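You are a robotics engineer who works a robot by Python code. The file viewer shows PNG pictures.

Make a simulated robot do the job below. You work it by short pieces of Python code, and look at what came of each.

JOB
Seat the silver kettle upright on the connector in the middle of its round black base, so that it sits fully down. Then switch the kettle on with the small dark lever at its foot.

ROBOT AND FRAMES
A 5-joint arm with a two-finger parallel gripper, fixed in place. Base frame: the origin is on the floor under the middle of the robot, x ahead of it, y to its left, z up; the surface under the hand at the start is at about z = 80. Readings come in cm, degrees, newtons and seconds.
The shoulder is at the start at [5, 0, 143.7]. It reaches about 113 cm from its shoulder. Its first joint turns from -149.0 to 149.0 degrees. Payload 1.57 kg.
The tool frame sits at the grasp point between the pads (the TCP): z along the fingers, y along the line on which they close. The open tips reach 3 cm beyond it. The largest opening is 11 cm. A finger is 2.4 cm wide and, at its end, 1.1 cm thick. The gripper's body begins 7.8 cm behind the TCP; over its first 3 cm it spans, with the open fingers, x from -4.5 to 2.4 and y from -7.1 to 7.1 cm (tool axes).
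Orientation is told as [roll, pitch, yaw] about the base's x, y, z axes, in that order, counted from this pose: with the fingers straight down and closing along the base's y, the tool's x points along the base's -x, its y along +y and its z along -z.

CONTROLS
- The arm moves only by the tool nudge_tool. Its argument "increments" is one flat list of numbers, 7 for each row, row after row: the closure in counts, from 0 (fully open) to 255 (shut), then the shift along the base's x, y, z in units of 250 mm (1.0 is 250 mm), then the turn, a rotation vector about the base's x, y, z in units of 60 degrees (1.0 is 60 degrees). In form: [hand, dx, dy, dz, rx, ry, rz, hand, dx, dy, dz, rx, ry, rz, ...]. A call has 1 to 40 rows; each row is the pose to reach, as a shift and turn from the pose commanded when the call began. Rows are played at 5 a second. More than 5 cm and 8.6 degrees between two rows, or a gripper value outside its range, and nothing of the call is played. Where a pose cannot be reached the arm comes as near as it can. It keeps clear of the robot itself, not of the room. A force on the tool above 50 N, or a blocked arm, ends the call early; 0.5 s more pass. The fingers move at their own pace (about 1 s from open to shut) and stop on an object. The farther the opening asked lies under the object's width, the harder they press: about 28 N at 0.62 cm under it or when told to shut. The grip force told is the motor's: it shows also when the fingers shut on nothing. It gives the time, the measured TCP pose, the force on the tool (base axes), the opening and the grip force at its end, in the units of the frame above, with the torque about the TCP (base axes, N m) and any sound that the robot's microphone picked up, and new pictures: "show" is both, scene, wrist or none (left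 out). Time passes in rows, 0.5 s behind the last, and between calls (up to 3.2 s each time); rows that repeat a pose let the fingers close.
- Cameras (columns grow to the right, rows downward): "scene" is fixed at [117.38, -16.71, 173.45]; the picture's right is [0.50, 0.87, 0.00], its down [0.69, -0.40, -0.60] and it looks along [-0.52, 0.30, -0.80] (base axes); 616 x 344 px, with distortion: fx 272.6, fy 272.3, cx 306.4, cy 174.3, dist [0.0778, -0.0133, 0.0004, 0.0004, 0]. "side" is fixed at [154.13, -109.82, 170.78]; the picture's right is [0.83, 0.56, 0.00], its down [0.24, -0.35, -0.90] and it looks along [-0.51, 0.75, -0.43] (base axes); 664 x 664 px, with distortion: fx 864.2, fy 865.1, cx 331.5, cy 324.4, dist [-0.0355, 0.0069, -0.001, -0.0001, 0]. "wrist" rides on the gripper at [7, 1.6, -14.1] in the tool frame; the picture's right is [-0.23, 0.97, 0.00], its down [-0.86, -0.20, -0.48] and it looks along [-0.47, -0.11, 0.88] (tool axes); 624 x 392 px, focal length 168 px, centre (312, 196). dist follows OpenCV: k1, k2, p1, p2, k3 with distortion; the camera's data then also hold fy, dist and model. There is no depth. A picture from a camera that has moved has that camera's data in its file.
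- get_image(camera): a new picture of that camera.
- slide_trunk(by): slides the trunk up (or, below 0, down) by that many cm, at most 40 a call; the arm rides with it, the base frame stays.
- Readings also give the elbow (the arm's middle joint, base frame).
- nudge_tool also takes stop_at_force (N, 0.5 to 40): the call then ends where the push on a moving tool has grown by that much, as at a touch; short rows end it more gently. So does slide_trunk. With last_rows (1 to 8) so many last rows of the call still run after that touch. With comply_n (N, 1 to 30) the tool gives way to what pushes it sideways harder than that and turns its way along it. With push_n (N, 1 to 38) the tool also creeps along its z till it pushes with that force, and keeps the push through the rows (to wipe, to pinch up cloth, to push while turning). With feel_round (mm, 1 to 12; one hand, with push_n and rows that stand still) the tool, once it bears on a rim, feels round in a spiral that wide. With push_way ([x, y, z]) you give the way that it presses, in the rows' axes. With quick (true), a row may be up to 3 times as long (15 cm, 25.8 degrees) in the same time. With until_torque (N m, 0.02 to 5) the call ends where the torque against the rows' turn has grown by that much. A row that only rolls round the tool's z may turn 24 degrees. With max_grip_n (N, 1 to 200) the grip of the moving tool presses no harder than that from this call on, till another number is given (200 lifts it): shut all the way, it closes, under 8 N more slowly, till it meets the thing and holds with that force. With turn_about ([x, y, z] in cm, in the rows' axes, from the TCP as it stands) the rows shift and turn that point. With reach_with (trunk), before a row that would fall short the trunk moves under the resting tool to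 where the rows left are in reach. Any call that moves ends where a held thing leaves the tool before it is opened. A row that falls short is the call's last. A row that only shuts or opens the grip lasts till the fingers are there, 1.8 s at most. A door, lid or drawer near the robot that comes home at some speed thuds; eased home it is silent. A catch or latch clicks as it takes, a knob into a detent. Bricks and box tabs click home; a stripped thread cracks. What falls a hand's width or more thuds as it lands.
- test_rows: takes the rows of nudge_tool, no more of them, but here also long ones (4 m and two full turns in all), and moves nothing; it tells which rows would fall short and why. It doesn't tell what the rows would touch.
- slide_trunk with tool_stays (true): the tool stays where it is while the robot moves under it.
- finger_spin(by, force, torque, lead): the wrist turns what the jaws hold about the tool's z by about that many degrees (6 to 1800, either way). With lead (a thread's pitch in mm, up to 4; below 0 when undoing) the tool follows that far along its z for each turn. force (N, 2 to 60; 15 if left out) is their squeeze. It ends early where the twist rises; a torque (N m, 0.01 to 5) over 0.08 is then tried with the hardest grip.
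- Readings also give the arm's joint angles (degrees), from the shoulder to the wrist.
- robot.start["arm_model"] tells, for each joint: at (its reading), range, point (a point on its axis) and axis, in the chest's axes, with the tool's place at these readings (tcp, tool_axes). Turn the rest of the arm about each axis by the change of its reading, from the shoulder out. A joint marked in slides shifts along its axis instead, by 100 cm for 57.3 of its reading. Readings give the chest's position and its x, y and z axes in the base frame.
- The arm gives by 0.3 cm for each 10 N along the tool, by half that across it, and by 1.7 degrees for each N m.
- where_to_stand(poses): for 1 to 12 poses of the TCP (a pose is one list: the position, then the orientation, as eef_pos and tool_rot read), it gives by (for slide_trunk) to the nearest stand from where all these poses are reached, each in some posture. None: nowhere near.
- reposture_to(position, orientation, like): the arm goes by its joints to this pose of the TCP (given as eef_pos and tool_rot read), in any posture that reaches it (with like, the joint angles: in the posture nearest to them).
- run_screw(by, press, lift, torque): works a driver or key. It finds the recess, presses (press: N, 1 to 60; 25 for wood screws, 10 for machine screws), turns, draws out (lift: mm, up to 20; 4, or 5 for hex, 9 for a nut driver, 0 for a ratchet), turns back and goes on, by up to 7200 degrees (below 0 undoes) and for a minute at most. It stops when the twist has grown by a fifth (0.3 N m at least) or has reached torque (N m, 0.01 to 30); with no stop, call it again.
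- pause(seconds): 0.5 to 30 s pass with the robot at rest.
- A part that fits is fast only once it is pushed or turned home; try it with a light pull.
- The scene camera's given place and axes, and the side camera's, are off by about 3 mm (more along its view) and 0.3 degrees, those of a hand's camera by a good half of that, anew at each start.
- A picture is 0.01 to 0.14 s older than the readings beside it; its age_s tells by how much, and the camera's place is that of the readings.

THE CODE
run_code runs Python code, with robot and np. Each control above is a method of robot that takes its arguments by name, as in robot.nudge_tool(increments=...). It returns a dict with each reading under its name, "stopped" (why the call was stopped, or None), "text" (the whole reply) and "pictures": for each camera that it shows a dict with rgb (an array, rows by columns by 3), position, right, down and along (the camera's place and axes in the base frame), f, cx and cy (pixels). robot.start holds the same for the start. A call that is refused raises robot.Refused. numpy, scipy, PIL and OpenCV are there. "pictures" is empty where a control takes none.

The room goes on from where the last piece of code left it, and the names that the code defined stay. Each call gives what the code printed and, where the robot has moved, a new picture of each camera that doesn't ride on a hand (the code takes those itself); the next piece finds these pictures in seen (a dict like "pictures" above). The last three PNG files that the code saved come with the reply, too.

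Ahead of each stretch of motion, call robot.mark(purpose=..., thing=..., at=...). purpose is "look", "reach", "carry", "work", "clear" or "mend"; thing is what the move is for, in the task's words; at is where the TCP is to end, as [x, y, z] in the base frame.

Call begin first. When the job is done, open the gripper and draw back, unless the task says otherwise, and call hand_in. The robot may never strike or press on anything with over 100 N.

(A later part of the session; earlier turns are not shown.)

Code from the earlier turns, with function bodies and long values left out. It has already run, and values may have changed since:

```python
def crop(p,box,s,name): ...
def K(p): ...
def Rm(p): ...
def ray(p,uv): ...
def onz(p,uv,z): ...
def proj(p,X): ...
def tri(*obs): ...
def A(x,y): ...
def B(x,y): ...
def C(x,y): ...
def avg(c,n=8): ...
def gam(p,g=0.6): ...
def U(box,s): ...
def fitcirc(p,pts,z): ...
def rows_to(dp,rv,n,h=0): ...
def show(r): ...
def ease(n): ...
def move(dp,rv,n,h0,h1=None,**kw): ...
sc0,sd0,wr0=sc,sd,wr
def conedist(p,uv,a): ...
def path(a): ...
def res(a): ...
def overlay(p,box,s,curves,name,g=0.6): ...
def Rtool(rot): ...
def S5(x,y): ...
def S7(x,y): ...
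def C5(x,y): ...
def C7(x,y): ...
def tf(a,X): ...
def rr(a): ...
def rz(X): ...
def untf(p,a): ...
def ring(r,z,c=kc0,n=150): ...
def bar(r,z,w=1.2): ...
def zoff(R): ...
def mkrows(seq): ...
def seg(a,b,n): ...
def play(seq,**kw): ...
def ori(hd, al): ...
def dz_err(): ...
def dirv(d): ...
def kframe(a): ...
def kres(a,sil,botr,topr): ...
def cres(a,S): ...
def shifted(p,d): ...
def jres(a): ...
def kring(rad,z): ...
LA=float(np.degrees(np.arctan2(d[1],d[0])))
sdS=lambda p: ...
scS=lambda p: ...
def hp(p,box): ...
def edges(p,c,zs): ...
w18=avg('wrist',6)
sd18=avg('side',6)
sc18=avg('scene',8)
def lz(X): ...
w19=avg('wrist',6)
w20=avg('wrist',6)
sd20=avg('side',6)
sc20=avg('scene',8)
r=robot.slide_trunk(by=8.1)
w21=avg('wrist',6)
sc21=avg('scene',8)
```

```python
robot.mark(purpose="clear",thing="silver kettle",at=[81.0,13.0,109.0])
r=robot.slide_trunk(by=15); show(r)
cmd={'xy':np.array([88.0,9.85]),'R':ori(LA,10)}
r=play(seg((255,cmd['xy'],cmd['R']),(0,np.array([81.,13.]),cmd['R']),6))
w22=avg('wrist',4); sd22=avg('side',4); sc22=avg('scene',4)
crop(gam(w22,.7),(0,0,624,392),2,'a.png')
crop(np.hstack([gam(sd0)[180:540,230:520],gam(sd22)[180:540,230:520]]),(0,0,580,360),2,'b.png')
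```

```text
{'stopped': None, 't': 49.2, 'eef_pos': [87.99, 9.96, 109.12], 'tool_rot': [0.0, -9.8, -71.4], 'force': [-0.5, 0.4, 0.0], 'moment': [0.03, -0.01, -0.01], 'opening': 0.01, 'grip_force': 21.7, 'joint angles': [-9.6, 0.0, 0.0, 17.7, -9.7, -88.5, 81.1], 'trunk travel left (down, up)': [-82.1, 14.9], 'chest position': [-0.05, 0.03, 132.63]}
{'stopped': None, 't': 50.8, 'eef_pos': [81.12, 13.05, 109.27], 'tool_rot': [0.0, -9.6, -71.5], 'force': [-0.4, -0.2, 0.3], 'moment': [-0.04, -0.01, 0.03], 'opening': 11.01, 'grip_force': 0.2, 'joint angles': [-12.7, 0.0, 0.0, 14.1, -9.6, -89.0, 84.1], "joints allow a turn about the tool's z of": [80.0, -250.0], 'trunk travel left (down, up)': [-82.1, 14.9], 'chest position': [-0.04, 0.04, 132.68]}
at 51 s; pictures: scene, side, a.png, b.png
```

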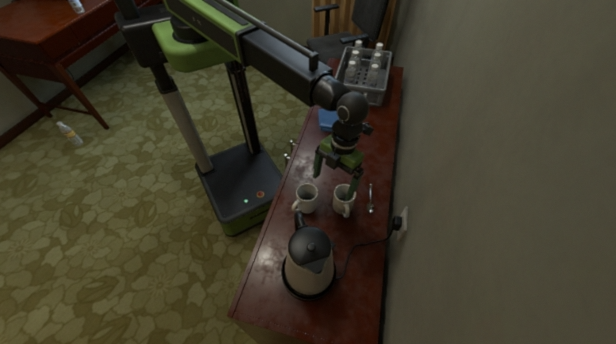

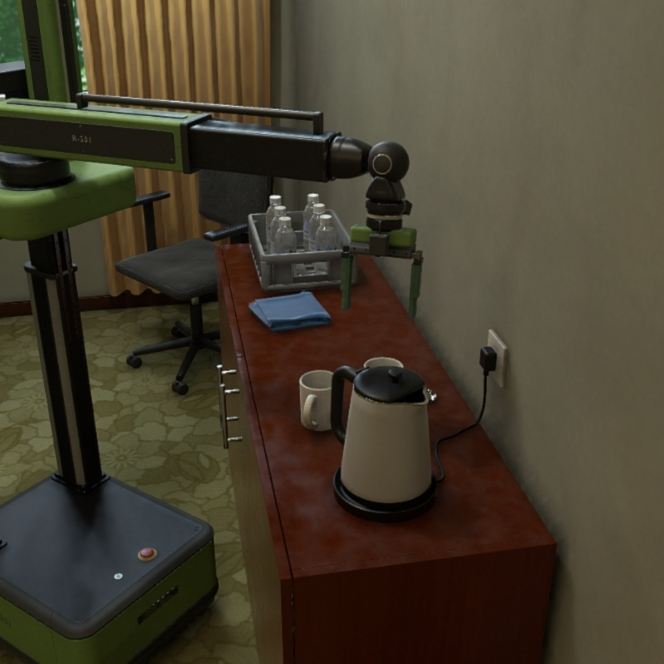

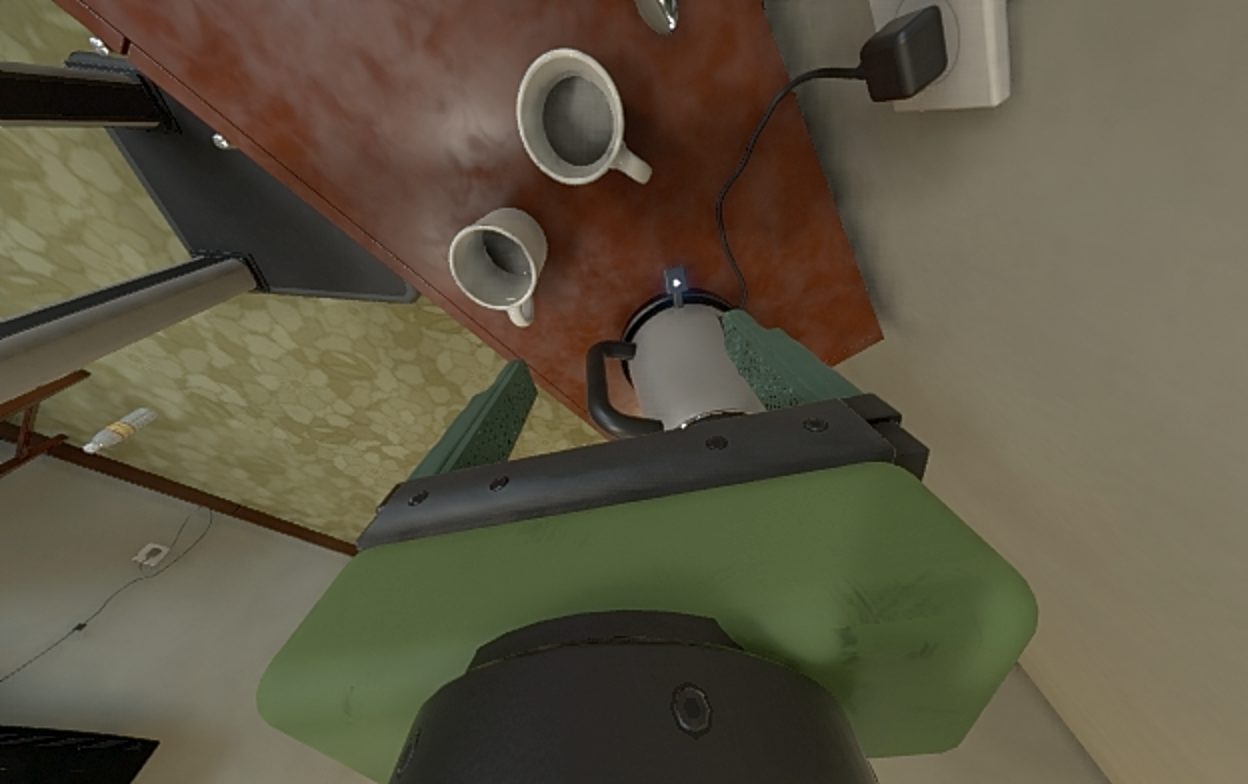

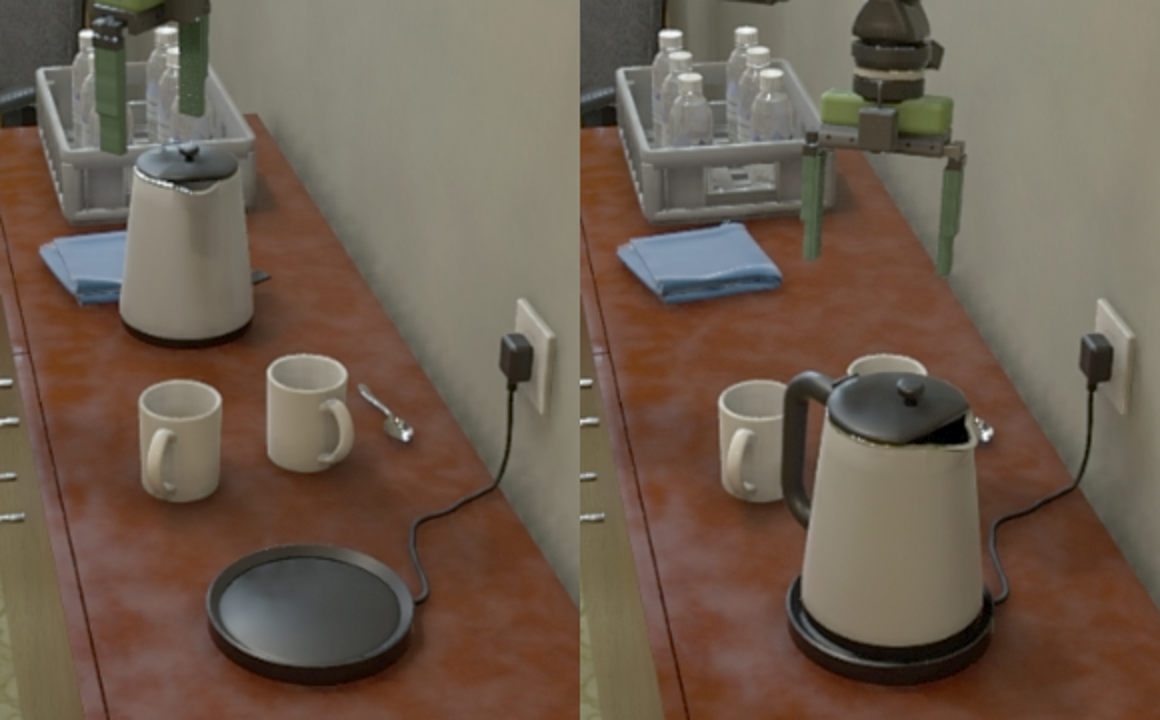

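Request:
hand_in()

```text
Handed in.
```

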